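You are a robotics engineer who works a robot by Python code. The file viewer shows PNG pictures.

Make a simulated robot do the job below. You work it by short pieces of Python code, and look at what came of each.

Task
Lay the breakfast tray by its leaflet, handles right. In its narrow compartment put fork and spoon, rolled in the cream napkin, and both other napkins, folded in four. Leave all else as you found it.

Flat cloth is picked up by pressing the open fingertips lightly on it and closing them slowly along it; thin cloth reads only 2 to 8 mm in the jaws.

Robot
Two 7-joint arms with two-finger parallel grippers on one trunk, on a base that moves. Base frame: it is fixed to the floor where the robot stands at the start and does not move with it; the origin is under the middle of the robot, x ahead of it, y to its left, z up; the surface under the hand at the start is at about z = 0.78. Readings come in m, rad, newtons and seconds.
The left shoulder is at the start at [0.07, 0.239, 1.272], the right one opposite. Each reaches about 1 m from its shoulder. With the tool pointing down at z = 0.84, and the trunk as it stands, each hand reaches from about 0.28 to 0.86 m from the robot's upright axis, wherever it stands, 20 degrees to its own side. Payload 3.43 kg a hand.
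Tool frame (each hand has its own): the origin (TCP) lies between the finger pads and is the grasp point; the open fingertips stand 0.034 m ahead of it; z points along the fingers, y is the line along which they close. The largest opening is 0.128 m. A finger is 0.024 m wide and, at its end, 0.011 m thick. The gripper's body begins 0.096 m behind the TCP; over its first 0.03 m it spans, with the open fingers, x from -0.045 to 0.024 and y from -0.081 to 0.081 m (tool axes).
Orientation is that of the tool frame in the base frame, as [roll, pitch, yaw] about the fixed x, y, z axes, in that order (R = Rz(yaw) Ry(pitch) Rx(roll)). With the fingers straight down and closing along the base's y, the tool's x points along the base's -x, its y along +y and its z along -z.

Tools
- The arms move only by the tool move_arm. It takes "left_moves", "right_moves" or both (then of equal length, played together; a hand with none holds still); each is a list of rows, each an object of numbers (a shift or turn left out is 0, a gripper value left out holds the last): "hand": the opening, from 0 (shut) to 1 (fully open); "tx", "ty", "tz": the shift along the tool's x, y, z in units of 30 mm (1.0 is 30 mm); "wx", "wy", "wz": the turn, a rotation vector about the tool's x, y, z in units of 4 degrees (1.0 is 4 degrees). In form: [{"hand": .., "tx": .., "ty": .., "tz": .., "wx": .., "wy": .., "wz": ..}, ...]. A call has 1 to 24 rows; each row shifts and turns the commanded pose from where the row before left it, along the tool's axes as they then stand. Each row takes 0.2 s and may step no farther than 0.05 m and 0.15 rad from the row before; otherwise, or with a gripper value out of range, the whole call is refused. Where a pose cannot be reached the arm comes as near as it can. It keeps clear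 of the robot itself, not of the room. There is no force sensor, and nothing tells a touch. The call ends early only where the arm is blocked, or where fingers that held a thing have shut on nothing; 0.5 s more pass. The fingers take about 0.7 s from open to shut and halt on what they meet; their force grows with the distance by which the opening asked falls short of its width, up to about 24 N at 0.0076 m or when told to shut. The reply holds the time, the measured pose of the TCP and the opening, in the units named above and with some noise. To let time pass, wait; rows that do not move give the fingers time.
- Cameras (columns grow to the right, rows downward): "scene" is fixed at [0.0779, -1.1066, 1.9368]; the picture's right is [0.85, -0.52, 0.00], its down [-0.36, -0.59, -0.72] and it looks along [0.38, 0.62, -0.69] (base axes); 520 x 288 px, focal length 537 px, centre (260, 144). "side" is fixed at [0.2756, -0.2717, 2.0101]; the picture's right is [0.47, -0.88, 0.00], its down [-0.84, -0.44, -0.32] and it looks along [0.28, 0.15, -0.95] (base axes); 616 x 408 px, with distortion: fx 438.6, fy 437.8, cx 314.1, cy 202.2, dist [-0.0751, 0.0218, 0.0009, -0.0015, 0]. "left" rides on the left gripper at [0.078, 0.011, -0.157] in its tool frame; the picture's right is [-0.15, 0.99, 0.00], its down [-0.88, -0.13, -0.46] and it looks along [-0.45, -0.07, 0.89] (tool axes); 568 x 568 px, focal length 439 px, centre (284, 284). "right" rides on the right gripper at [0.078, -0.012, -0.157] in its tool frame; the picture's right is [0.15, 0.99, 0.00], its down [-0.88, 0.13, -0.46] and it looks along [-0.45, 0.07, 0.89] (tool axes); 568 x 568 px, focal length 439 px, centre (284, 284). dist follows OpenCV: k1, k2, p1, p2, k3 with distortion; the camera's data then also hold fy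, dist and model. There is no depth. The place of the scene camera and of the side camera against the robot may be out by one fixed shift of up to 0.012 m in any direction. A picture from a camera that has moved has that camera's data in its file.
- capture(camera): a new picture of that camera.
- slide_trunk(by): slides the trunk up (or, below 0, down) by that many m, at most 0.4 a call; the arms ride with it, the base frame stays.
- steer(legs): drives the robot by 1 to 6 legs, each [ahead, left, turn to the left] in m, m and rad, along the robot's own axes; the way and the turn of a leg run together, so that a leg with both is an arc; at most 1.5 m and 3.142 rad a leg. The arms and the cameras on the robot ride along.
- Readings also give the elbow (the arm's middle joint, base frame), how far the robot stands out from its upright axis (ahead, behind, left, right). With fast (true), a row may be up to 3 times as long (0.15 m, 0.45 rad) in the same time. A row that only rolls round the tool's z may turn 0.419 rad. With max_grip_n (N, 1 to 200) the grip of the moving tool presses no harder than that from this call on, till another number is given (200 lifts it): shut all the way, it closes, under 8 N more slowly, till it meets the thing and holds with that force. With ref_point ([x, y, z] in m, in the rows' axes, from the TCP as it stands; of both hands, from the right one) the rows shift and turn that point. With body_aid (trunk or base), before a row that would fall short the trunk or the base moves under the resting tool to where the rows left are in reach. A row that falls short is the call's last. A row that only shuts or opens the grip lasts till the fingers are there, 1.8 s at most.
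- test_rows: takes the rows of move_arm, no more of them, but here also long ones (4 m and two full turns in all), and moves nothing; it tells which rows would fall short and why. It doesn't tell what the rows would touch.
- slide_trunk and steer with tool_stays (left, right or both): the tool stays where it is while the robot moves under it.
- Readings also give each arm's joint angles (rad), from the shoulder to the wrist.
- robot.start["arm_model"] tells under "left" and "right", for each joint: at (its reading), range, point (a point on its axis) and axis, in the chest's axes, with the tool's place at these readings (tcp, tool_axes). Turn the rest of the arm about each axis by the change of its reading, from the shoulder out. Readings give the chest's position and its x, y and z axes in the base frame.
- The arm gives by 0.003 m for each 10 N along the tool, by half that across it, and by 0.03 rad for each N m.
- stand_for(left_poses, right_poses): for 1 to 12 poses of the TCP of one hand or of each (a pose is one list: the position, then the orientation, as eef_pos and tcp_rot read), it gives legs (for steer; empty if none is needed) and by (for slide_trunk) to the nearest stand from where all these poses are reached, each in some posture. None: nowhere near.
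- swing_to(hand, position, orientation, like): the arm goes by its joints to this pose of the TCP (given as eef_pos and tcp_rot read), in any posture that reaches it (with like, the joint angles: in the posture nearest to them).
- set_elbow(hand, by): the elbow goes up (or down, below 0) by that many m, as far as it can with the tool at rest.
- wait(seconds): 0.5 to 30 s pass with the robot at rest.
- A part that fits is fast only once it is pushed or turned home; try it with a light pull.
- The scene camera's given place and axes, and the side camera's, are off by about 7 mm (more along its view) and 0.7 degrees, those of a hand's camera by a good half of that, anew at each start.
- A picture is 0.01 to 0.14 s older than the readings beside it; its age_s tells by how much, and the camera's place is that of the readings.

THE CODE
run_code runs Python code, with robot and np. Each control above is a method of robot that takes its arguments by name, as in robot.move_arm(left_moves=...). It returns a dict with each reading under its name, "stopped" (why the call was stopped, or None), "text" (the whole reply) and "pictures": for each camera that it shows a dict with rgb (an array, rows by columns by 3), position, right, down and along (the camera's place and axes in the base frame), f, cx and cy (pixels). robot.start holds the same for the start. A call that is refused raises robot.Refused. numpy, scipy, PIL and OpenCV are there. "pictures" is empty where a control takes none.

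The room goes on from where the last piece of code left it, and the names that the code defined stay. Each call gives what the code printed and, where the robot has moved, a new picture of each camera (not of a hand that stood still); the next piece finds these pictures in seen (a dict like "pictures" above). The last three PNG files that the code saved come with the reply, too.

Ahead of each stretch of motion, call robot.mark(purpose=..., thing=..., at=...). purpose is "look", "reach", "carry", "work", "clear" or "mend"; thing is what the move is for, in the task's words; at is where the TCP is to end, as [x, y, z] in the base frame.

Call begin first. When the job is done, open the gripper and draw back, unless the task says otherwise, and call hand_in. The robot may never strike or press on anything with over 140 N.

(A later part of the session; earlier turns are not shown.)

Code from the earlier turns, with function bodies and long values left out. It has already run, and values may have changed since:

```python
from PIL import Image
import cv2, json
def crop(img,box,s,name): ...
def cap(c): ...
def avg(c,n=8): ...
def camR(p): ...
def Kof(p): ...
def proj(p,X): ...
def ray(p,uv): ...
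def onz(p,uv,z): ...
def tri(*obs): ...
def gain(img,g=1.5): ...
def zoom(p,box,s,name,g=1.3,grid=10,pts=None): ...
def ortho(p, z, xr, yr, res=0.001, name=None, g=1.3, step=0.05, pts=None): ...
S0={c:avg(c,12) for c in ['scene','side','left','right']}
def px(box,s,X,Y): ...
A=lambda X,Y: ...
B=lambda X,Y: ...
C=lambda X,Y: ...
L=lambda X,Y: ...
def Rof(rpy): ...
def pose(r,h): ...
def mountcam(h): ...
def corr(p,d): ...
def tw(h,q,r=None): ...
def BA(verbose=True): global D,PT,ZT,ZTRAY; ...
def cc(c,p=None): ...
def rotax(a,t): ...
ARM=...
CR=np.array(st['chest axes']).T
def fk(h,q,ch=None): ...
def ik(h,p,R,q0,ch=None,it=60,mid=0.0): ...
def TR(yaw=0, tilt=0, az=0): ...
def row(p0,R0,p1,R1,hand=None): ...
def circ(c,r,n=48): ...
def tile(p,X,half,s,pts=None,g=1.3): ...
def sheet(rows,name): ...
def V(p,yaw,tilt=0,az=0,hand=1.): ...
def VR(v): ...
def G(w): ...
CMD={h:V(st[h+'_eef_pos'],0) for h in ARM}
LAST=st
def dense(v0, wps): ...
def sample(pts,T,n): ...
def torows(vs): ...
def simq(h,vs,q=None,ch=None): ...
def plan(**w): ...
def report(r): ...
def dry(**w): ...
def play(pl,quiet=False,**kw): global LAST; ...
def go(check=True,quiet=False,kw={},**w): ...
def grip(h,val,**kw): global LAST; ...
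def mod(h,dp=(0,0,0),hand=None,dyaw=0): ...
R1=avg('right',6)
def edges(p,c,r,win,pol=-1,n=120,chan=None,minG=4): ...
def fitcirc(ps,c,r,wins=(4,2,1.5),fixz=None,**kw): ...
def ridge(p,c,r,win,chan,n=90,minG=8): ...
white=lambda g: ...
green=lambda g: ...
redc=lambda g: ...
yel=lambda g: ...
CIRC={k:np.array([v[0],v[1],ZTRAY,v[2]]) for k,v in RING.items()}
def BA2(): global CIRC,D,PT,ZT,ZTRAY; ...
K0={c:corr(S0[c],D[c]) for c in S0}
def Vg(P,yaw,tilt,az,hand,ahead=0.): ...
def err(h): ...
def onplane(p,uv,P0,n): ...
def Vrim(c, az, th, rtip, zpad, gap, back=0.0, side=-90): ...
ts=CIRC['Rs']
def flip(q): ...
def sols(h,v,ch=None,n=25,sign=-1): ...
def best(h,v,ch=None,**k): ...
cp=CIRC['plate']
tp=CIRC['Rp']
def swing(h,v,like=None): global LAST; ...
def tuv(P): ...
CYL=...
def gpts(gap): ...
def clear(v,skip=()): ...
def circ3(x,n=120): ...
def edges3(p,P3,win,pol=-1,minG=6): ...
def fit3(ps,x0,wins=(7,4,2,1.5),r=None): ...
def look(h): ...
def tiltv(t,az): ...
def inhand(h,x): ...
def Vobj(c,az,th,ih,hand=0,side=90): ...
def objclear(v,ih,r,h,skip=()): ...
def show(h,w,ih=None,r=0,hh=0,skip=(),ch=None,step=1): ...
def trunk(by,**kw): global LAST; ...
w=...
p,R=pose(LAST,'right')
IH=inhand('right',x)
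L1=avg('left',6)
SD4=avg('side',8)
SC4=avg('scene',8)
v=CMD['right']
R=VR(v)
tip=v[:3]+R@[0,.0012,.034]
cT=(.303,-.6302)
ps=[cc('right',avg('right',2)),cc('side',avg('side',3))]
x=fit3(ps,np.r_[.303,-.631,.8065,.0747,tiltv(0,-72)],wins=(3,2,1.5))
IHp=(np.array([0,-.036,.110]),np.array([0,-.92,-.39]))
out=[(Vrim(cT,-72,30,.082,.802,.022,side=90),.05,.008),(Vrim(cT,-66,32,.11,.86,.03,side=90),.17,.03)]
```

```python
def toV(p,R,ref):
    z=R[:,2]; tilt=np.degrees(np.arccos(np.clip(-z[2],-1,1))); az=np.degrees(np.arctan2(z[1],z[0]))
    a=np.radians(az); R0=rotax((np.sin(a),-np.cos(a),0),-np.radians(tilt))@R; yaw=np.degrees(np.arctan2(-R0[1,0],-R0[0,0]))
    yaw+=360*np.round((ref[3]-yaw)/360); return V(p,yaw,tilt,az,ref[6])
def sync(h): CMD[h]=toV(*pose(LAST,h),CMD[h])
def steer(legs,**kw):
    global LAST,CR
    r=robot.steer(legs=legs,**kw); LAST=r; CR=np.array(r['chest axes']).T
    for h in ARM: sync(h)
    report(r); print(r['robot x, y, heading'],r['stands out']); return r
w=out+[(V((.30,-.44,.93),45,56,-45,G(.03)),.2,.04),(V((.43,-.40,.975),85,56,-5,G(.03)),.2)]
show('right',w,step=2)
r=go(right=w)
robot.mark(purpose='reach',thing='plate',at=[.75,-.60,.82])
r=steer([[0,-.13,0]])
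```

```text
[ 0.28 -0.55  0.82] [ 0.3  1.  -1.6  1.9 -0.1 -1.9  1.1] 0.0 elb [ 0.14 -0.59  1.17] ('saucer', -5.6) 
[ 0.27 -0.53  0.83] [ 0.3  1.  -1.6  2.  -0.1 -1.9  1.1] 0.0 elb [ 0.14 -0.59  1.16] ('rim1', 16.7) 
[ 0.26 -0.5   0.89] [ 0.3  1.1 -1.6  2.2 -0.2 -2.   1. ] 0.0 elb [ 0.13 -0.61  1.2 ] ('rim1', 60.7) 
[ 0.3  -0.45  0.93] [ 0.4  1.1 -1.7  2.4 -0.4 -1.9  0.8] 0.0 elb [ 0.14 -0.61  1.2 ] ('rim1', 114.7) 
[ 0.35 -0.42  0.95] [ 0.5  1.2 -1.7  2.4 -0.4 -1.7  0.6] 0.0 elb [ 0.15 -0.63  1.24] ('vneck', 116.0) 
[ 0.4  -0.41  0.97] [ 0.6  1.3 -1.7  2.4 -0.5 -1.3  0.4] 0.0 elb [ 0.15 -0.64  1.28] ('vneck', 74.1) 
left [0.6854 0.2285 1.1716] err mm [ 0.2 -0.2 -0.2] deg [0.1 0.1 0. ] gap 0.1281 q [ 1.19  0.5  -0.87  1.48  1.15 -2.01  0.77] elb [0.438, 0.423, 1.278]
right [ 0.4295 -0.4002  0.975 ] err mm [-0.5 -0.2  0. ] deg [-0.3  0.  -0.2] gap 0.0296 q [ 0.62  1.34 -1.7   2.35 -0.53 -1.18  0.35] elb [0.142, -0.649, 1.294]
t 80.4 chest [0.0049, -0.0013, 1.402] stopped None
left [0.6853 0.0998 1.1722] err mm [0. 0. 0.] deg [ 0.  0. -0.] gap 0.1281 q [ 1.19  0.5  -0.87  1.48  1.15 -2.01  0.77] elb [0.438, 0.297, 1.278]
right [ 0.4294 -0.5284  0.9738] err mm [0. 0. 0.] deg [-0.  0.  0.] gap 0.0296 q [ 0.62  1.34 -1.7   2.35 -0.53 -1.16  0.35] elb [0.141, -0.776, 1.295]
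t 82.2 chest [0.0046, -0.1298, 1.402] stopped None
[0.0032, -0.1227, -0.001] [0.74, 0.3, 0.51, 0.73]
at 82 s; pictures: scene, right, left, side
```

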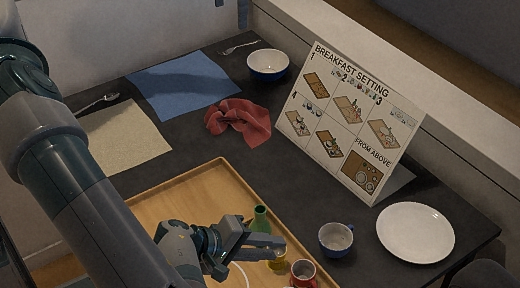

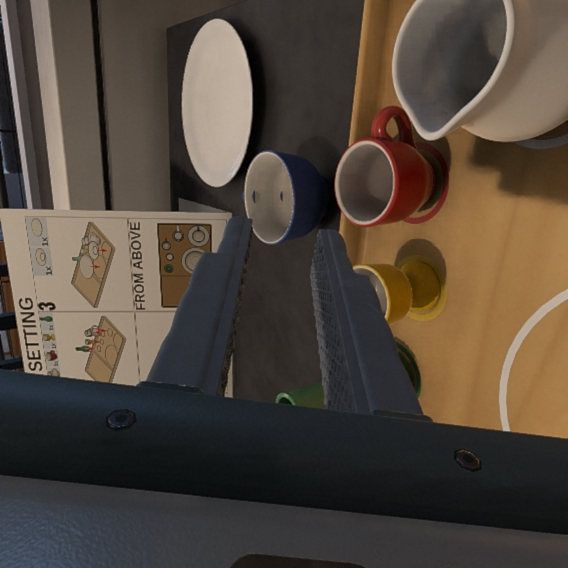

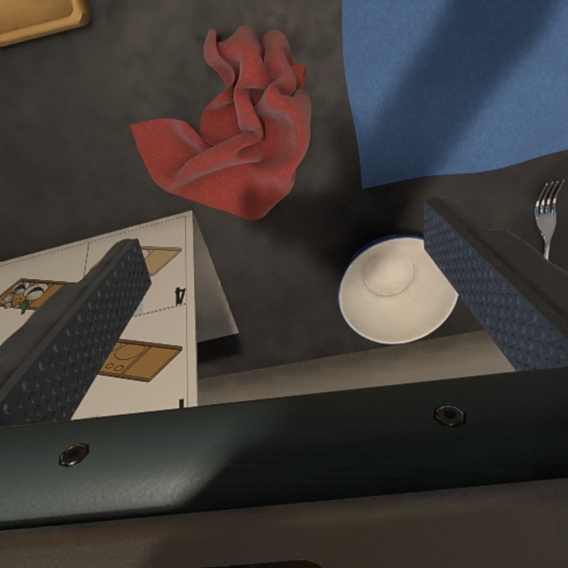

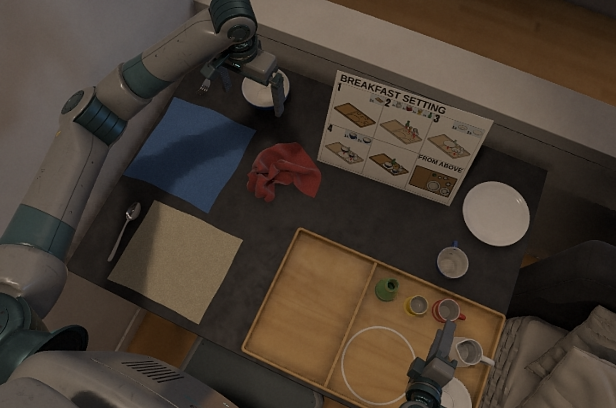

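```python
L2=avg('left',6); R10=avg('right',4)
print(fitcirc([cc('right',R10)],cp[:3],cp[3],fixz=.7985)); print(fitcirc([cc('right',R10),cc('side',SD4),cc('scene',SC4)],cp[:3],cp[3])); print(fitcirc([cc('left',L2),cc('left',L1),K0['left']],CIRC['bowl'][:3],.074))
AZ,TH=12,32
w=[(Vrim(cp,AZ,TH,.18,.92,.03,side=90),.22,.05),(Vrim(cp,AZ,TH,.112,.815,.03,side=90),.17,.01),(Vrim(cp,AZ,TH,.106,.796,.03,side=90),.06)]
show('right',w,step=2)
r=go(right=w)
```

```text
[ 0.8558 -0.5737  0.7985  0.1004] [120] med 0.31
[ 0.85579633 -0.57370044  0.7985      0.10043455]
[ 0.8544 -0.574   0.7992  0.1002] [120, 120, 120] med 0.21
[ 0.85438969 -0.57397889  0.79915732  0.10016933]
[0.8863 0.2167 0.8465 0.0745] [103, 120, 77] med 0.26
[0.88632057 0.21669009 0.84645731 0.07449502]
[ 0.43 -0.53  0.97] [ 0.6  1.3 -1.7  2.3 -0.5 -1.2  0.4] 0.0 elb [ 0.14 -0.78  1.29] ('spout', 61.9) 
[ 0.51 -0.56  0.97] [ 0.7  1.3 -1.7  2.1 -0.4 -0.8  0.3] 0.0 elb [ 0.16 -0.78  1.31] ('jug', 63.5) 
[ 0.59 -0.59  0.96] [ 0.8  1.3 -1.6  1.9 -0.4 -0.5  0.3] 0.0 elb [ 0.18 -0.77  1.3 ] ('jug', 69.9) 
[ 0.66 -0.61  0.94] [ 0.8  1.2 -1.5  1.6 -0.5 -0.3  0.4] 0.0 elb [ 0.22 -0.75  1.27] ('jug', 71.8) 
[ 0.7  -0.61  0.88] [ 0.7  1.  -1.3  1.3 -0.7 -0.1  0.4] 0.0 elb [ 0.24 -0.71  1.21] ('rcup', 55.7) 
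[ 0.73 -0.6   0.84] [ 0.6  0.8 -1.1  1.1 -0.9  0.   0.4] 0.0 elb [ 0.25 -0.67  1.15] ('rim0', 35.6) 
left [0.6851 0.1021 1.1718] err mm [-0.2  2.3 -0.4] deg [-0.1 -0.   0. ] gap 0.1281 q [ 1.19  0.5  -0.87  1.49  1.16 -2.02  0.77] elb [0.438, 0.297, 1.277]
right [ 0.7306 -0.5994  0.8274] err mm [-0.2  1.   0.7] deg [-0.2  0.1  0.2] gap 0.0296 q [ 0.55  0.81 -1.02  1.04 -0.8   0.04  0.31] elb [0.249, -0.657, 1.142]
t 84.9 chest [0.0057, -0.1273, 1.4015] stopped None
at 85 s; pictures: scene, right, side
```

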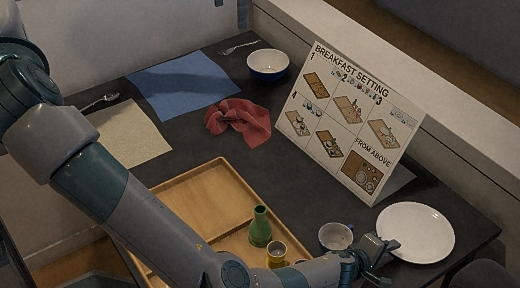

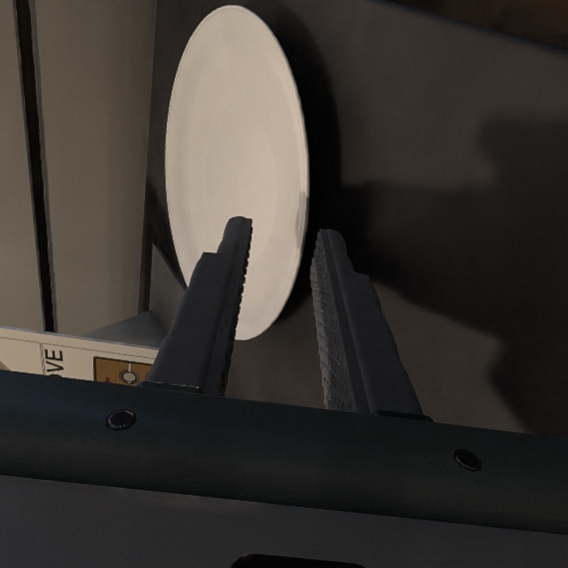

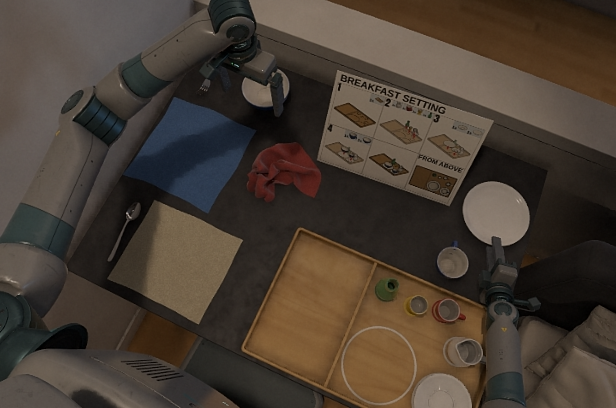

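```python
r=go(check=False,right=[(Vrim(cp,AZ,TH,.099,.7905,.03,side=90),.04,.003),(Vrim(cp,AZ,TH,.084,.7890,.03,side=90),.03)])
x=fit3(look('right'),np.r_[cp[:2],.799,.1003,0,0],wins=(3,2,1.5))
r=go(check=False,right=[(mod('right',hand=0),.04)])
ps=look('right'); x=fit3(ps,np.r_[x[:3]+[.008,.002,.004],.1003,tiltv(5,AZ)]); IH=inhand('right',x); print(IH)
sheet([[tile(p,x[:3],hf,450/hf/2,circ3(x,40)) for p,hf in zip(ps,(190,55,55))]],'a.png')
```

```text
left [0.6851 0.1021 1.1717] err mm [-0.2  2.3 -0.5] deg [-0.1 -0.   0. ] gap 0.1281 q [ 1.19  0.5  -0.87  1.49  1.16 -2.02  0.77] elb [0.438, 0.297, 1.277]
right [ 0.7517 -0.5943  0.8205] err mm [-0.6  1.5  0.8] deg [-0.2  0.1  0.2] gap 0.0296 q [ 0.58  0.74 -0.98  0.93 -0.82  0.1   0.28] elb [0.268, -0.634, 1.131]
t 86.2 chest [0.0056, -0.1272, 1.4014] stopped None
[ 0.8561 -0.5732  0.7996  0.0996 -0.0015  0.0013] [99, 114, 110] med 0.25 tilt 0.1 toward 49.0
left [0.6854 0.1021 1.1716] err mm [ 0.1  2.3 -0.6] deg [-0.1 -0.   0. ] gap 0.1281 q [ 1.19  0.5  -0.87  1.49  1.16 -2.02  0.77] elb [0.438, 0.298, 1.277]
right [ 0.752  -0.5947  0.8208] err mm [-0.3  1.1  1.1] deg [-0.2  0.2  0.2] gap 0.0036 q [ 0.58  0.74 -0.98  0.93 -0.82  0.1   0.28] elb [0.268, -0.635, 1.132]
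t 89.0 chest [0.0063, -0.1273, 1.4015] stopped None
[ 8.645e-01 -5.724e-01  8.036e-01  9.980e-02  6.000e-04  7.650e-02] [91, 116, 111] med 0.25 tilt 4.4 toward -0.0
(array([ 0.00190685, -0.04652016,  0.10618663]), array([ 0.01968645, -0.88333594, -0.46832687]))
Traceback (most recent call last):
  File "code42", line 6, in <module>
    sheet([[tile(p,x[:3],hf,450/hf/2,circ3(x,40)) for p,hf in zip(ps,(190,55,55))]],'a.png')
    ~~~~~^^^^^^^^^^^^^^^^^^^^^^^^^^^^^^^^^^^^^^^^^^^^^^^^^^^^^^^^^^^^^^^^^^^^^^^^^^^^^^^^^^^
  File "code9", line 11, in sheet
    def sheet(rows,name): Image.fromarray(np.vstack([np.hstack(r) for r in rows])).save(name)
                                                     ~~~~~~~~~^^^
ValueError: all the input array dimensions except for the concatenation axis must match exactly, but along dimension 0, the array at index 0 has size 449 and the array at index 1 has size 450
at 89 s; pictures: scene, right, side
```

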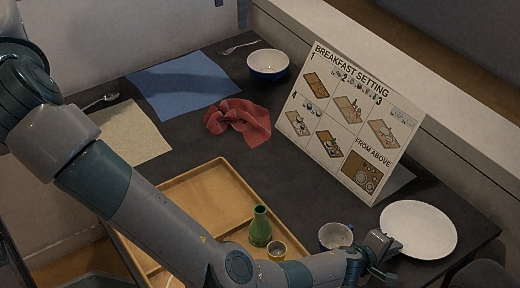

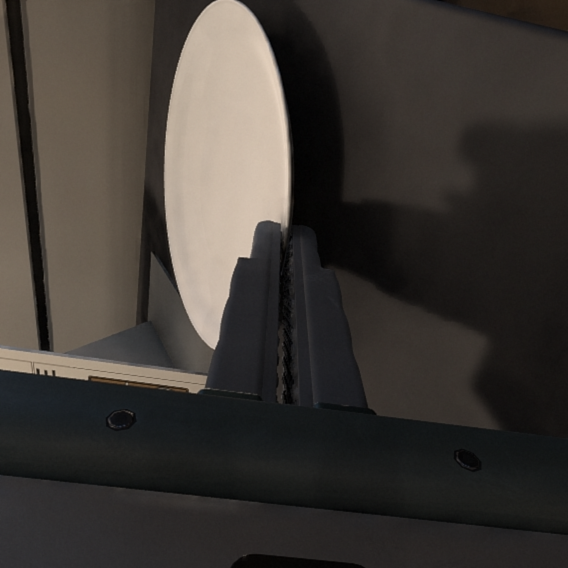

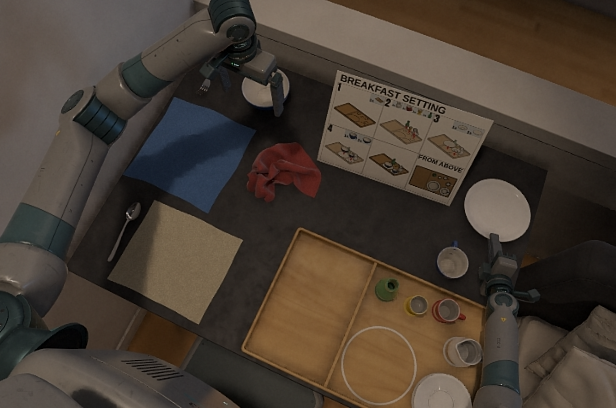

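```python
def tile(p,X,half,size,pts=None,g=1.3):
    u,v=proj(p,X); box=(int(u-half),int(v-half),int(u-half)+2*half,int(v-half)+2*half); s=size/half/2
    a=np.array(Image.fromarray(gain(p['rgb'],g)).crop(box).resize((size,size),Image.BICUBIC))
    if pts is not None:
        for q in proj(p,np.reshape(pts,(-1,3))): cv2.circle(a,(int((q[0]-box[0]+.5)*s),int((q[1]-box[1]+.5)*s)),1,(0,255,255),-1)
    cv2.putText(a,str(box[:2])+' x%.2f'%s,(3,12),0,.4,(255,255,0),1)
    return a
robot.mark(purpose='carry',thing='plate',at=[.25,-.54,.83])
r=go(right=[(V(CMD['right'][:3]+[-.005,0,.055],AZ+90,90-TH+2,AZ,0),.05)])
ps=look('right'); x=fit3(ps,np.r_[x[:3]+[-.005,0,.047],.1,tiltv(9,AZ)]); IH=inhand('right',x); print(IH)
sheet([[tile(p,x[:3],hf,450,circ3(x,40)) for p,hf in zip(ps,(190,55,55))]],'a.png')
```

```text
left [0.6855 0.1018 1.1716] err mm [ 0.2  2.  -0.6] deg [-0.1 -0.   0. ] gap 0.1281 q [ 1.19  0.5  -0.87  1.49  1.16 -2.02  0.77] elb [0.438, 0.298, 1.277]
right [ 0.7467 -0.5945  0.8763] err mm [-0.6  1.3  1.6] deg [0.  0.3 0. ] gap 0.0038 q [ 0.68  0.9  -1.22  1.16 -0.72 -0.05  0.39] elb [0.263, -0.681, 1.183]
t 91.4 chest [0.0065, -0.1276, 1.4015] stopped None
[ 0.8598 -0.5728  0.8581  0.1     0.0055  0.1005] [88, 115, 111] med 0.24 tilt 5.8 toward -3.0
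(array([ 0.00238914, -0.04243996,  0.10855038]), array([ 0.02431976, -0.90784814, -0.41859325]))
at 91 s; pictures: scene, right, side, a.png
```

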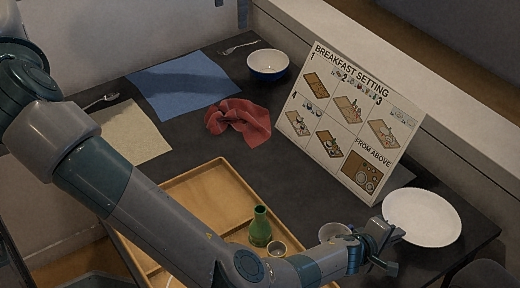

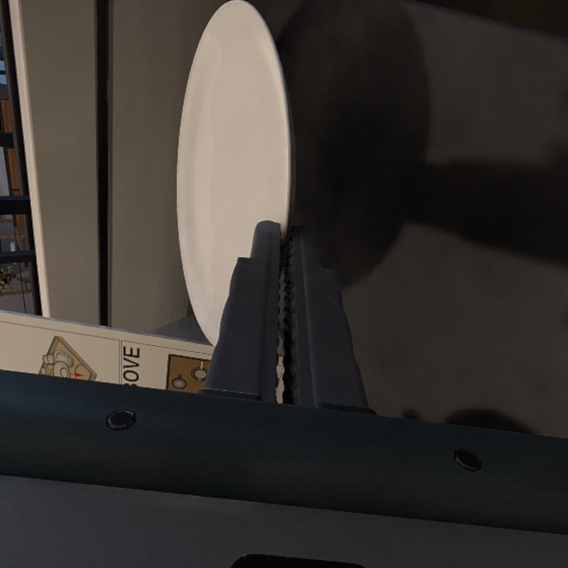

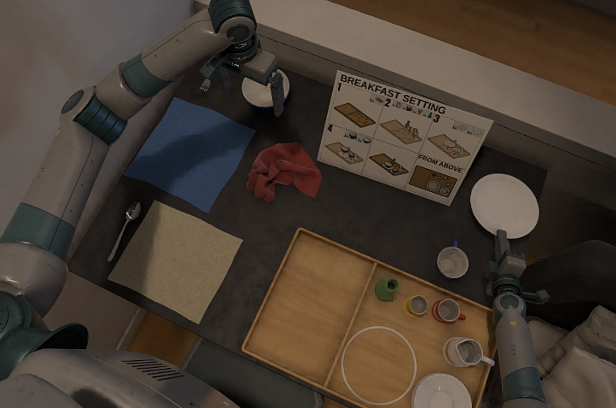

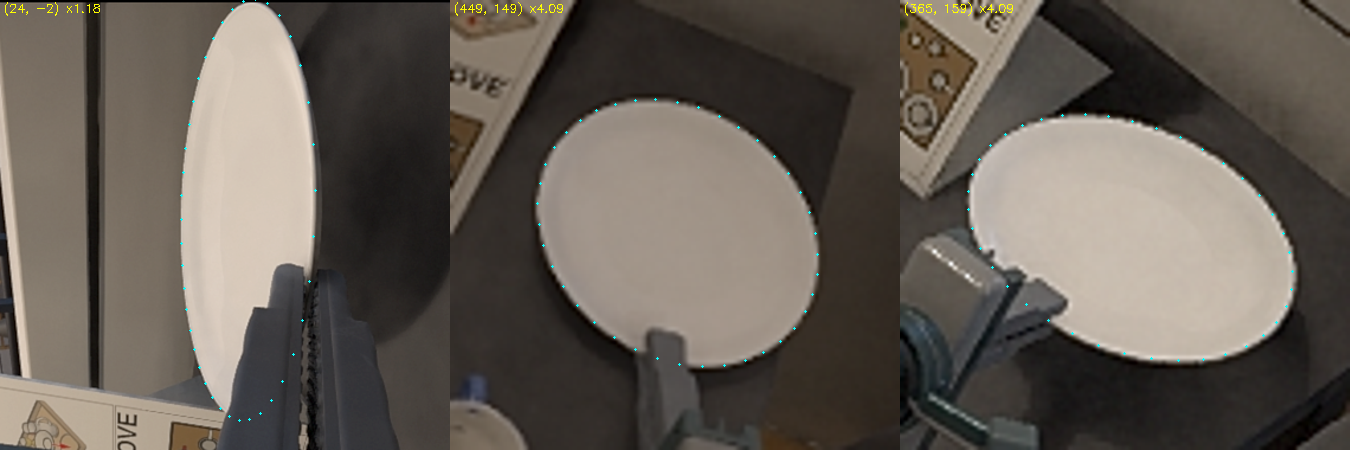

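```python
w=[(Vobj((.78,-.58,.945),13,29,IH),.14,.06),(Vobj((.52,-.51,.95),30,29,IH),.19,.08),(Vobj((.33,-.45,.945),52,31,IH),.17,.04),(Vobj((.316,-.446,.86),55,34,IH),.13,.01),(Vobj((.3165,-.446,.835),55,34,IH),.07)]
show('right',w,IH,.1,.021,step=2)
r=go(right=w)
ps=[cc('right',avg('right',2)),cc('side',avg('side',3))]
p,R=pose(LAST,'right'); x=fit3(ps,np.r_[p+R@IH[0],.1,tiltv(10,45)],wins=(3,2,1.5)); IH=inhand('right',x); print(IH)
sheet([[tile(p,x[:3],hf,600,np.vstack([circ3(x,40),circ(tp[:3],tp[3],24)])) for p,hf in zip(ps,(220,65))]],'a.png')
```

```text
[ 0.75 -0.6   0.87] [ 0.7  0.9 -1.2  1.1 -0.7 -0.   0.4] 0.0 elb [ 0.26 -0.68  1.17] ('bcup', 38.9) ('bh', 69)
[ 0.71 -0.6   0.91] [ 0.7  1.  -1.3  1.4 -0.7 -0.1  0.4] 0.0 elb [ 0.24 -0.72  1.22] ('rcup', 78.0) ('bh', 73)
[ 0.66 -0.6   0.95] [ 0.7  1.2 -1.4  1.6 -0.6 -0.2  0.4] 0.0 elb [ 0.2  -0.75  1.26] ('jug', 78.4) ('bh', 89)
[ 0.59 -0.59  0.96] [ 0.5  1.3 -1.3  1.8 -0.8 -0.2  0.5] 0.0 elb [ 0.15 -0.77  1.28] ('jug', 66.7) ('bcup', 84)
[ 0.52 -0.58  0.96] [ 0.2  1.4 -1.1  1.9 -1.2 -0.2  0.8] 0.0 elb [ 0.11 -0.78  1.31] ('jug', 68.4) ('bcup', 80)
[ 0.45 -0.57  0.96] [ 0.1  1.5 -1.1  2.  -1.6 -0.4  1.1] 0.0 elb [ 0.09 -0.79  1.34] ('jug', 56.6) ('vneck', 53)
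[ 0.38 -0.56  0.97] [-0.   1.6 -1.2  2.  -1.9 -0.5  1.3] 0.0 elb [ 0.09 -0.79  1.38] ('jug', 65.6) ('vneck', 37)
[ 0.31 -0.55  0.96] [-0.1  1.6 -1.2  2.  -2.1 -0.6  1.3] 0.0 elb [ 0.08 -0.8   1.4 ] ('jug', 109.2) ('vneck', 38)
[ 0.26 -0.54  0.94] [-0.1  1.6 -1.3  2.  -2.3 -0.6  1.4] 0.0 elb [ 0.08 -0.79  1.39] ('saucer', 113.7) ('vneck', 70)
[ 0.25 -0.54  0.89] [-0.1  1.5 -1.2  1.9 -2.4 -0.6  1.4] 0.0 elb [ 0.07 -0.79  1.34] ('saucer', 67.6) ('rim4', 47)
[ 0.25 -0.54  0.86] [-0.1  1.4 -1.3  1.8 -2.5 -0.6  1.5] 0.0 elb [ 0.07 -0.79  1.31] ('saucer', 43.1) ('rim4', 17)
left [0.6853 0.1018 1.1717] err mm [ 0.   2.  -0.5] deg [-0.1 -0.   0. ] gap 0.1281 q [ 1.19  0.5  -0.87  1.48  1.15 -2.01  0.77] elb [0.438, 0.297, 1.278]
right [ 0.2492 -0.5367  0.8619] err mm [-0.1  1.1  1.4] deg [-0.3  0.2  0.3] gap 0.0038 q [ 0.05  1.45 -1.44  1.82 -2.42 -0.57  1.44] elb [0.078, -0.787, 1.317]
t 97.1 chest [0.0044, -0.1281, 1.4019] stopped None
[ 0.3149 -0.4447  0.8339  0.1    -0.125   0.1125] [89, 104] med 0.27 tilt 9.6 toward 48.0
(array([ 0.00155962, -0.04074697,  0.10905666]), array([ 0.02118151, -0.90736619, -0.41980702]))
at 97 s; pictures: scene, right, side, a.png
```

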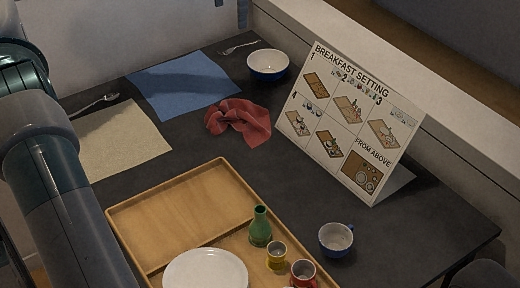

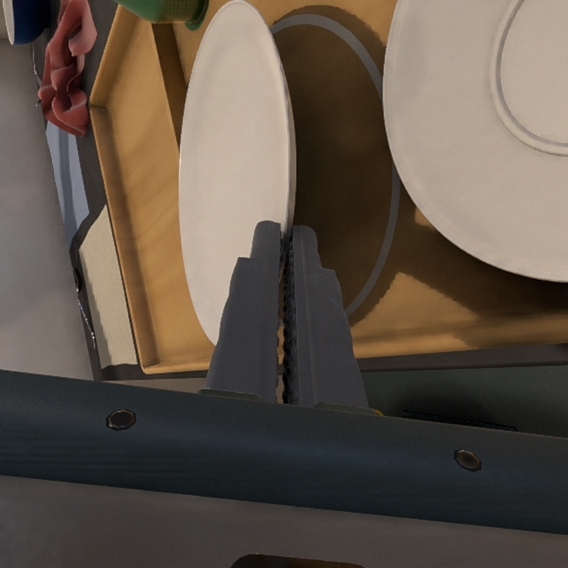

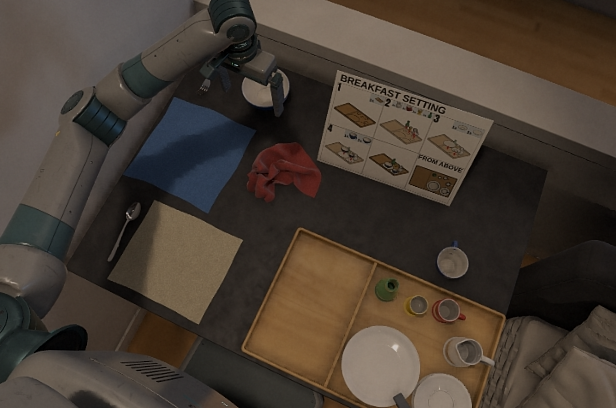

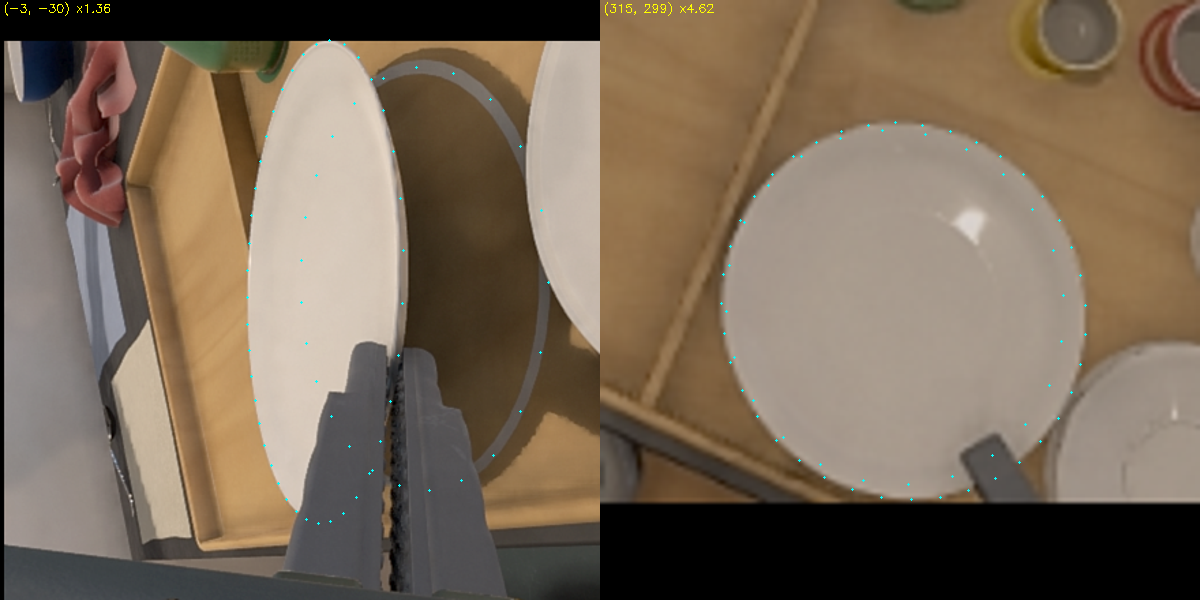

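```python
e=err('right')
r=go(check=False,right=[(Vobj(np.array((.3172,-.4452,.8148))-e,55,34,IH),.035)])
p,R=pose(r,'right'); tip=p+R@[0,.0019,.034]; print(tip,np.hypot(*(tip-tp[:3])[:2]))
cT=np.array((.3155,-.4475))-e[:2]
robot.mark(purpose='clear',thing='plate',at=[.22,-.58,.88])
r=go(check=False,right=[(Vrim(cT,55,34,.0825,tip[2]-.003-e[2],.017,side=90),.02),(Vrim(cT,55,34,.0875,.7968-e[2],.02,side=90),.025)])
ps=[cc('right',avg('right',2)),cc('side',avg('side',3))]
x=fit3(ps,np.r_[.315,-.448,.806,.1,0,0],wins=(3,2,1.5))
```

```text
left [0.6853 0.1017 1.1717] err mm [ 0.   1.9 -0.5] deg [-0.1 -0.   0. ] gap 0.1281 q [ 1.19  0.5  -0.87  1.48  1.15 -2.01  0.77] elb [0.438, 0.297, 1.278]
right [ 0.2507 -0.5367  0.8421] err mm [-0.4  1.4  1.5] deg [-0.3  0.2  0.3] gap 0.0038 q [ 0.05  1.4  -1.45  1.76 -2.44 -0.58  1.45] elb [0.079, -0.782, 1.299]
t 98.1 chest [0.0044, -0.1281, 1.4019] stopped None
[ 0.26606987 -0.51452067  0.82132852] 0.08289553478085111
left [0.6852 0.1019 1.1717] err mm [-0.1  2.1 -0.5] deg [-0.1 -0.   0.1] gap 0.1281 q [ 1.19  0.5  -0.87  1.48  1.15 -2.01  0.77] elb [0.438, 0.297, 1.278]
right [ 0.2521 -0.5371  0.824 ] err mm [-0.4  1.7  1.3] deg [-0.1 -0.1 -0.1] gap 0.0183 q [ 0.05  1.36 -1.45  1.7  -2.45 -0.6   1.46] elb [0.08, -0.778, 1.281]
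t 100.6 chest [0.0042, -0.1278, 1.4019] stopped None
[ 0.3181 -0.4443  0.8065  0.0997 -0.0045  0.0029] [96, 116] med 0.25 tilt 0.3 toward 57.0
at 101 s; pictures: scene, right, side
```

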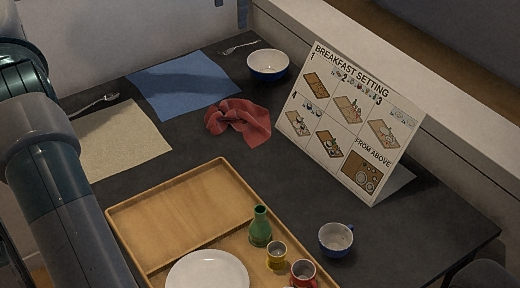

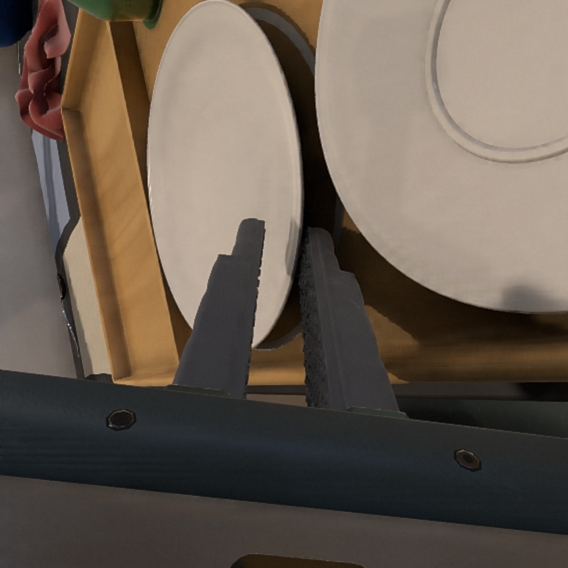

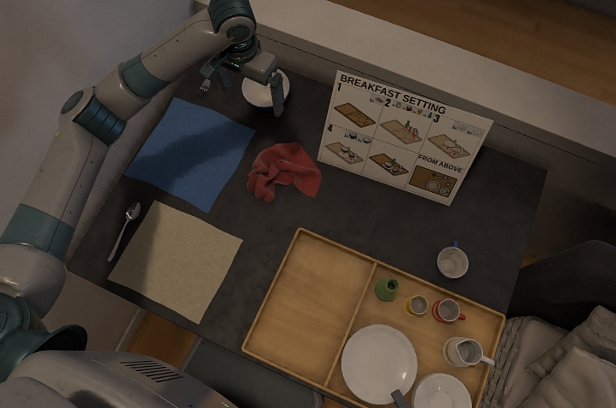

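```python
CYL['plate']=(.318,-.4443,.1,.8065); PL=np.array([.318,-.4443])
K0={c:corr(S0[c],D[c]) for c in S0}
bc=fitcirc([K0['side'],K0['scene'],cc('right',R1),cc('right',R10)],PT['bcup'],.043)
hb,_=tri((K0['side'],B(1013,372)),(cc('right',R1),L(348,508)),(K0['scene'],px((140,30),4.5,952,883))); print(hb,_,np.degrees(np.arctan2(*(hb-bc[:3])[1::-1])))
out=[(Vrim(cT,55,35,.106,.804,.02,side=90),.05,.006),(Vrim(cT,55,40,.118,.86,.03,side=90),.15,.03)]
for y1,y2 in[(190,93.5),(10,-86.5)]:
    w=out+[(V((.40,-.53,.965),(145+y1)/2,25,35,.6),.22,.08),(V((.645,-.506,.93),y1,hand=.88),.22,.04),(V((.645,-.506,.85),y1,hand=.88),.2),(V((.6,-.52,.99),y1),.24),(V((.303,-.632,.97),y2),.24),(V((.303,-.632,.86),y2),.24)]
    show('right',w,step=3); dry(right=w)
```

```text
[ 0.6448 -0.5059  0.8411  0.0428] [120, 120, 120, 117] med 0.29
[ 0.70355888 -0.49412248  0.82822778] [array([0.6, 0.1]), array([1.6, 0.3]), array([-0.4,  0.1])] 11.333889985016029
[ 0.25 -0.54  0.82] [ 0.1  1.4 -1.5  1.7 -2.5 -0.6  1.5] 0.0 elb [ 0.08 -0.78  1.28] ('plate', -0.2) 
[ 0.24 -0.56  0.87] [ 0.1  1.5 -1.5  1.8 -2.4 -0.5  1.5] 0.0 elb [ 0.08 -0.79  1.34] ('saucer', 27.7) 
[ 0.33 -0.54  0.93] [ 0.5  1.6 -1.5  2.2 -2.6  0.1  1.5] 0.0 elb [ 0.08 -0.8   1.39] ('saucer', 76.2) 
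[ 0.45 -0.53  0.96] [ 0.7  1.4 -1.3  2.1 -2.1  0.9  1. ] 0.0 elb [ 0.15 -0.78  1.31] ('spout', 28.1) 
[ 0.58 -0.51  0.94] [ 0.9  1.  -1.3  1.7 -1.9  1.3  0.6] 0.0 elb [ 0.28 -0.71  1.25] ('rcup', 67.9) 
[ 0.64 -0.51  0.86] [ 1.   0.7 -1.3  1.2 -1.9  1.2  0.3] 0.0 elb [ 0.35 -0.63  1.21] ('bcup', 22.4) 
[ 0.6  -0.52  0.98] [ 1.1  0.9 -1.3  1.6 -1.9  1.4  0.5] 0.0 elb [ 0.32 -0.69  1.27] ('vneck', 98.0) 
[ 0.53 -0.55  0.99] [ 1.   1.1 -1.3  1.8 -1.9  1.4  0.9] 0.0 elb [ 0.26 -0.74  1.28] ('jug', 68.6) 
[ 0.45 -0.58  0.98] [ 0.8  1.3 -1.2  2.  -1.9  1.3  1.4] 0.0 elb [ 0.19 -0.77  1.31] ('jug', 61.0) 
[ 0.37 -0.61  0.97] [ 0.7  1.5 -1.3  2.1 -2.   1.2  1.8] 0.0 elb [ 0.13 -0.79  1.35] ('jug', 55.7) 
[ 0.3  -0.63  0.96] [ 0.6  1.6 -1.4  2.2 -2.   1.   2.3] 0.0 elb [ 0.08 -0.8   1.39] ('jug', 44.8) 
right rows 32 ik err 0.0002 qend [ 0.53  1.45 -1.44  2.02 -2.19  0.85  2.31] elbow [ 0.12 -0.79  1.33] elb y -0.8 -0.63 z 1.21
every row is in reach
[ 0.25 -0.54  0.82] [ 0.1  1.4 -1.5  1.7 -2.5 -0.6  1.5] 0.0 elb [ 0.08 -0.78  1.28] ('plate', -0.2) 
[ 0.24 -0.56  0.87] [ 0.1  1.5 -1.5  1.8 -2.4 -0.5  1.5] 0.0 elb [ 0.08 -0.79  1.33] ('saucer', 26.8) 
[ 0.29 -0.55  0.92] [ 0.2  1.6 -1.4  2.1 -2.2 -0.2  1.6] 0.0 elb [ 0.08 -0.8   1.39] ('saucer', 61.9) 
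[ 0.35 -0.54  0.94] [-0.9  1.7 -0.1  2.2 -0.1 -0.2  0.2] 0.0 elb [ 0.14 -0.79  1.42] ('jug', 70.6) 
[ 0.41 -0.53  0.96] [-1.1  2.   0.1  2.2  0.3 -0.3  0.5] 0.0 elb [ 0.24 -0.76  1.45] ('jug', 61.8) 
[ 0.49 -0.52  0.95] [-1.1  2.5  0.   2.   0.1 -0.2  1.5] 0.009 elb [ 0.39 -0.63  1.51] ('egg', 71.1) 
[ 0.58 -0.51  0.94] [-1.1  2.5  0.1  1.8  1.8 -0.2  0.3] 0.047 elb [ 0.41 -0.6   1.52] ('egg', 62.0) 
[ 0.64 -0.51  0.89] [-1.1  2.5  0.2  1.7  2.  -0.3  0.4] 0.13 elb [ 0.41 -0.6   1.52] ('bcup', 26.2) 
[ 0.62 -0.52  0.94] [-1.1  2.5  0.2  1.7  2.  -0.4  0.4] 0.069 elb [ 0.41 -0.6   1.52] ('bcup', 74.7) 
[ 0.55 -0.54  0.99] [-1.1  2.5  0.2  1.8  2.  -0.4  0.7] 0.002 elb [ 0.41 -0.6   1.52] ('jug', 83.3) 
[ 0.47 -0.57  0.98] [-1.1  2.5 -0.1  2.   1.7 -0.2  1.4] 0.0 elb [ 0.4  -0.61  1.54] ('jug', 62.5) 
[ 0.4  -0.6   0.98] [-1.   2.3 -0.1  2.1  1.2 -0.3  2.2] 0.0 elb [ 0.33 -0.68  1.53] ('jug', 61.3) 
[ 0.32 -0.63  0.97] [-0.8  2.  -0.2  2.2  1.  -0.6  2.5] 0.0 elb [ 0.22 -0.76  1.5 ] ('jug', 52.6) 
[ 0.3  -0.63  0.86] [-1.1  1.7  0.1  2.   1.1 -0.7  2.3] 0.049 elb [ 0.14 -0.79  1.4 ] ('jug', 17.3) 
right rows 39 ik err 0.1582 qend [-1.13  1.72  0.13  2.04  1.15 -0.69  2.26] elbow [ 0.14 -0.79  1.4 ] elb y -0.8 -0.6 z 1.28
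right hand would fall short: row 10, 11, 12, 13, 14, 15, 16, 24 (row 10: joint 1, 2 at its end (1 is at the shoulder); short by 0.02 m and 0.105 rad; another posture of the arm reaches the last pose; with body_aid the robot looks for a place from which the rows are in reach)
at 101 s; pictures: scene, side
```

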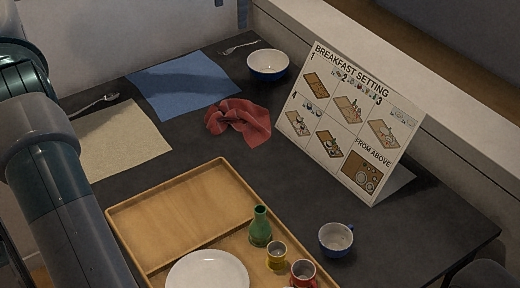

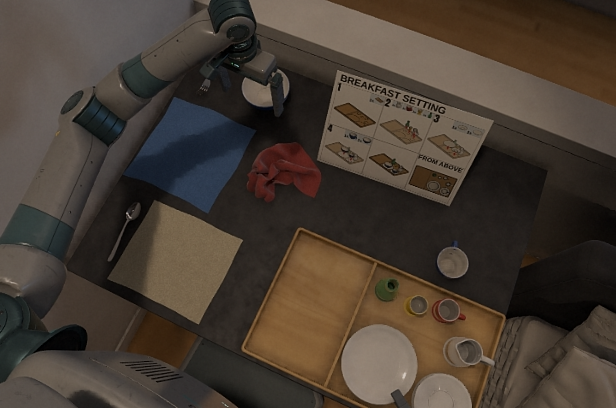

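```python
cb=np.array([.8850,.2167,.847])
def Vbowl(c,az,tilt=20,depth=.024,gap=.04,back=0.,side=90):
    a=np.radians(az); u=np.array([np.cos(a),np.sin(a),0]); P=np.array(c)-u*.0722
    v=V(P,az+side,tilt,az,G(gap)); v[:3]-=VR(v)[:,2]*(.034-depth+back); return v
for az in(-60,-75,-90):
    w=[(Vbowl(cb,3,back=.07),.24,.02),(Vbowl(cb,3),.2),(Vbowl(cb+[-.05,0,.1],0),.24,.05),(Vbowl((.45,-.15,.97),-55),.24,.05),(Vbowl((.318,-.444,.95),az),.24,.03),(Vbowl((.318,-.444,.862),az),.24)]
    print(az); dry(left=w)
show('left',w,step=3)
```

```text
-60
left rows 33 ik err 0.0001 qend [ 0.4  -0.14 -1.47  1.73  0.23 -1.59  2.09] elbow [0.24 0.02 1.02] elb y 0.01 0.34 z 1.02
every row is in reach
-75
left rows 33 ik err 0.0002 qend [ 0.48 -0.1  -1.45  1.73  0.39 -1.51  1.84] elbow [0.27 0.04 1.03] elb y 0.03 0.34 z 1.03
every row is in reach
-90
left rows 33 ik err 0.0002 qend [ 0.55 -0.08 -1.44  1.68  0.56 -1.45  1.56] elbow [0.3  0.05 1.04] elb y 0.04 0.34 z 1.04
every row is in reach
[0.69 0.1  1.17] [ 1.2  0.5 -0.9  1.5  1.2 -2.   0.8] 0.0 elb [0.44 0.3  1.28] ('wall', 354.7) 
[0.71 0.13 1.11] [ 1.1  0.5 -0.9  1.4  1.  -1.8  1.1] 0.0 elb [0.42 0.31 1.25] ('wall', 335.1) 
[0.74 0.16 1.04] [ 1.   0.5 -0.8  1.4  0.9 -1.7  1.4] 0.0 elb [0.4  0.31 1.21] ('wall', 306.1) 
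[0.76 0.19 0.98] [ 0.9  0.5 -0.8  1.2  0.7 -1.5  1.7] 0.0 elb [0.38 0.3  1.18] ('wall', 290.7) 
[0.79 0.21 0.9 ] [ 0.8  0.4 -0.7  1.   0.6 -1.2  1.9] 0.0 elb [0.38 0.27 1.15] ('wall', 276.9) 
[0.77 0.21 0.93] [ 0.8  0.5 -0.7  1.2  0.7 -1.3  1.9] 0.0 elb [0.36 0.3  1.15] ('wall', 270.0) 
[0.66 0.13 0.96] [ 0.7  0.6 -0.7  1.7  0.7 -1.5  2. ] 0.0 elb [0.31 0.34 1.13] ('rim3', 249.2) 
[0.55 0.04 0.97] [ 0.6  0.6 -0.8  2.   0.7 -1.6  2. ] 0.0 elb [0.29 0.33 1.1 ] ('rim3', 166.8) 
[ 0.45 -0.05  0.98] [ 0.5  0.5 -1.   2.2  0.7 -1.7  2. ] 0.0 elb [0.28 0.3  1.08] ('rim3', 132.8) 
[ 0.38 -0.17  0.97] [ 0.6  0.3 -1.2  2.2  0.6 -1.8  1.9] 0.0 elb [0.3  0.2  1.05] ('rim3', 135.0) 
[ 0.34 -0.31  0.96] [ 0.6 -0.  -1.3  2.   0.6 -1.7  1.7] 0.0 elb [0.32 0.08 1.06] ('rim4', 125.1) 
[ 0.32 -0.37  0.87] [ 0.6 -0.1 -1.4  1.7  0.6 -1.5  1.6] 0.0 elb [0.3  0.05 1.04] ('plate', 24.5)
at 101 s; pictures: scene, side
```

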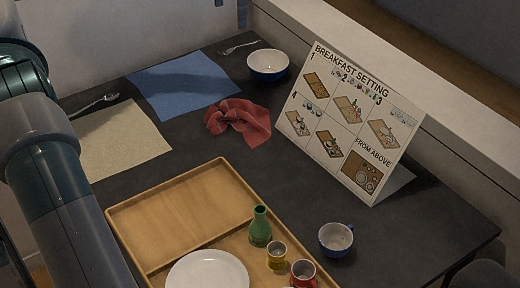

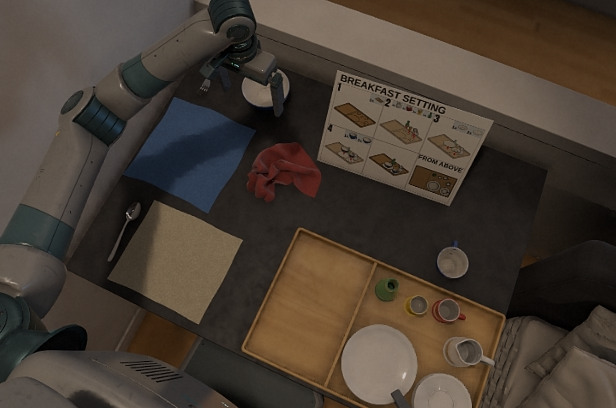

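```python
r=go(check=False,quiet=True,right=[(Vrim(cT,55,35,.106,.804,.02,side=90),.05,.006),(Vrim(cT,55,37,.111,.825,.024,side=90),.1)])
robot.mark(purpose='reach',thing='blue cup',at=[.645,-.506,.854])
r=go(right=[(Vrim(cT,55,40,.118,.87,.03,side=90),.17,.03),(V((.40,-.53,.975),168,25,35,.6),.22,.08),(V((.645,-.507,.95),191.3,hand=.88),.22,.04),(V((.645,-.507,.905),191.3,hand=.88),.15)])
R11=avg('right',3); x=fitcirc([K0['side'],K0['scene'],cc('right',R11)],bc[:3],.043)
zoom(cc('right',R11),(130,60,430,360),2.5,'a.png',grid=20,pts=proj(cc('right',R11),circ(x[:3],x[3])))
```

```text
left [0.6855 0.1027 1.1713] err mm [ 0.2  2.9 -0.9] deg [-0.1 -0.   0.1] gap 0.1281 q [ 1.18  0.5  -0.87  1.49  1.15 -2.02  0.77] elb [0.437, 0.297, 1.277]
right [ 0.6448 -0.5047  0.9056] err mm [-0.2  2.3  0.6] deg [-0.2  0.1 -0. ] gap 0.1126 q [ 1.28  0.79 -1.8   1.35 -1.7   1.1   0.42] elb [0.377, -0.648, 1.302]
t 107.4 chest [0.0067, -0.1268, 1.4028] stopped None
[ 0.6439 -0.506   0.8403  0.0426] [120, 120, 120] med 0.26
at 107 s; pictures: scene, right, side, a.png
```

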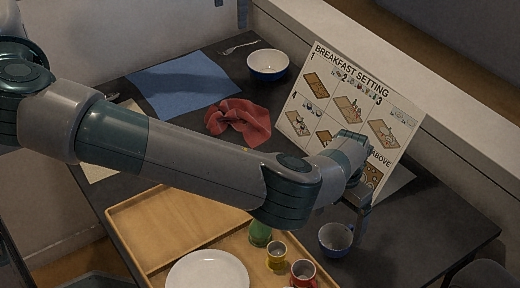

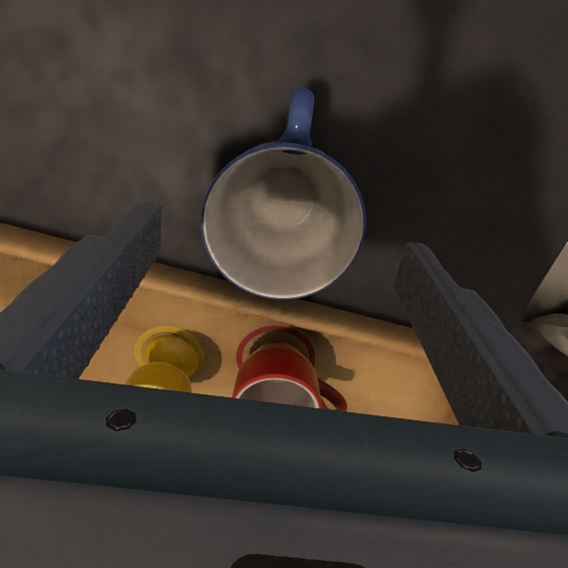

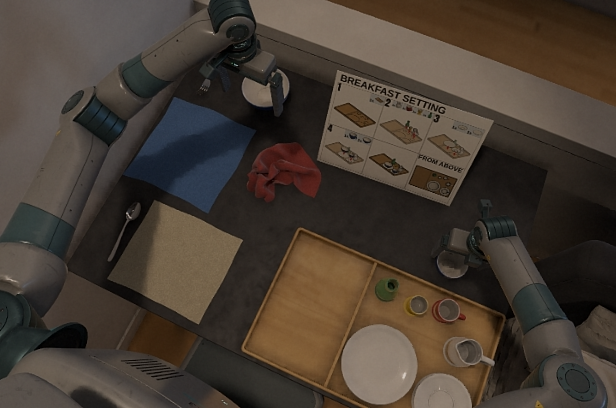

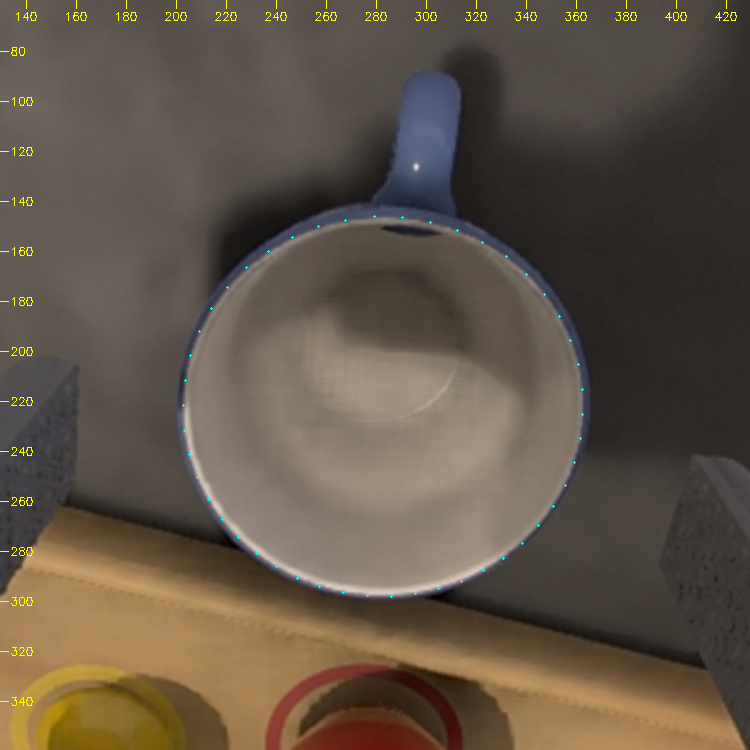

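```python
hh=onz(cc('right',R11),(301,98),.83); ha=np.degrees(np.arctan2(*(hh-x[:3])[1::-1])); print(ha)
e=err('right')
r=go(check=False,quiet=True,right=[(V(np.array((.644,-.506,.854))-e,191.3,hand=.84),.12)])
r=grip('right',0); assert .08<r['right_finger_gap']<.09; pg=np.array(r['right_eef_pos']); print(pg)
y2=191.3-86.5-ha
robot.mark(purpose='carry',thing='blue cup',at=[.303,-.632,.867])
r=go(right=[(V((.63,-.51,.985),185,hand=0),.17,.06),(V((.303,-.633,.985),y2+4,hand=0),.22,.05),(V((.303,-.633,.885),y2,hand=0),.15)])
R12=avg('right',3); x=fitcirc([cc('right',R12),cc('side',avg('side',3))],(.303,-.632,.872),.043)
print(fitcirc([cc('right',R12)],(.303,-.632,.8068),.0747,fixz=.8068))
```

```text
12.103333955487743
gap 0.0853 None
[ 0.6441 -0.5068  0.8541]
left [0.6851 0.102  1.1718] err mm [-0.2  2.2 -0.4] deg [-0.1 -0.   0. ] gap 0.1281 q [ 1.19  0.5  -0.87  1.48  1.15 -2.02  0.77] elb [0.438, 0.296, 1.276]
right [ 0.3023 -0.6322  0.8862] err mm [-0.7  0.8  1.2] deg [-0.   0.3  0.4] gap 0.0853 q [ 1.03  1.5  -1.93  2.09 -2.17  0.85  2.35] elb [0.118, -0.79, 1.36]
t 113.8 chest [0.0045, -0.1278, 1.4019] stopped None
[ 0.3031 -0.6319  0.8729  0.0424] [120, 29] med 0.26
[ 0.3032 -0.6338  0.8068  0.0738] [73] med 0.19
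[ 0.30318611 -0.63378659  0.8068      0.07379385]
at 114 s; pictures: scene, right, side
```

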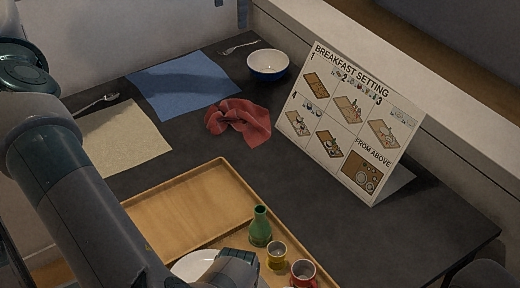

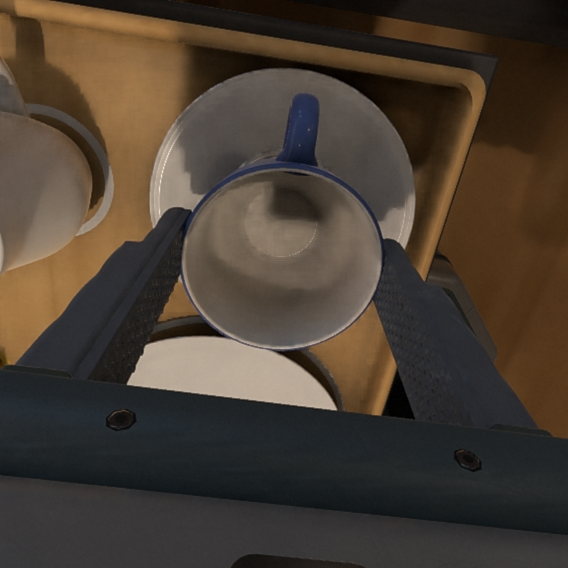

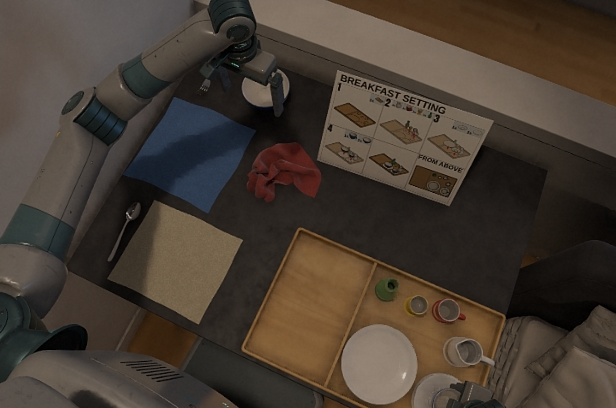

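```python
e=err('right')
r=go(check=False,right=[(V(np.array((.3023,-.6333,.8541+.012))-e,y2,hand=0),.035)])
```

```text
left [0.6855 0.1018 1.1716] err mm [ 0.2  2.  -0.6] deg [-0.1 -0.   0. ] gap 0.1281 q [ 1.18  0.5  -0.87  1.48  1.15 -2.02  0.77] elb [0.438, 0.296, 1.277]
right [ 0.3031 -0.6338  0.8674] err mm [0.1 0.3 2.5] deg [-0.2  0.1 -0. ] gap 0.0853 q [ 1.06  1.46 -2.01  2.05 -2.2   0.8   2.39] elb [0.131, -0.788, 1.353]
t 114.8 chest [0.005, -0.1279, 1.403] stopped None
at 115 s; pictures: scene, right, side
```

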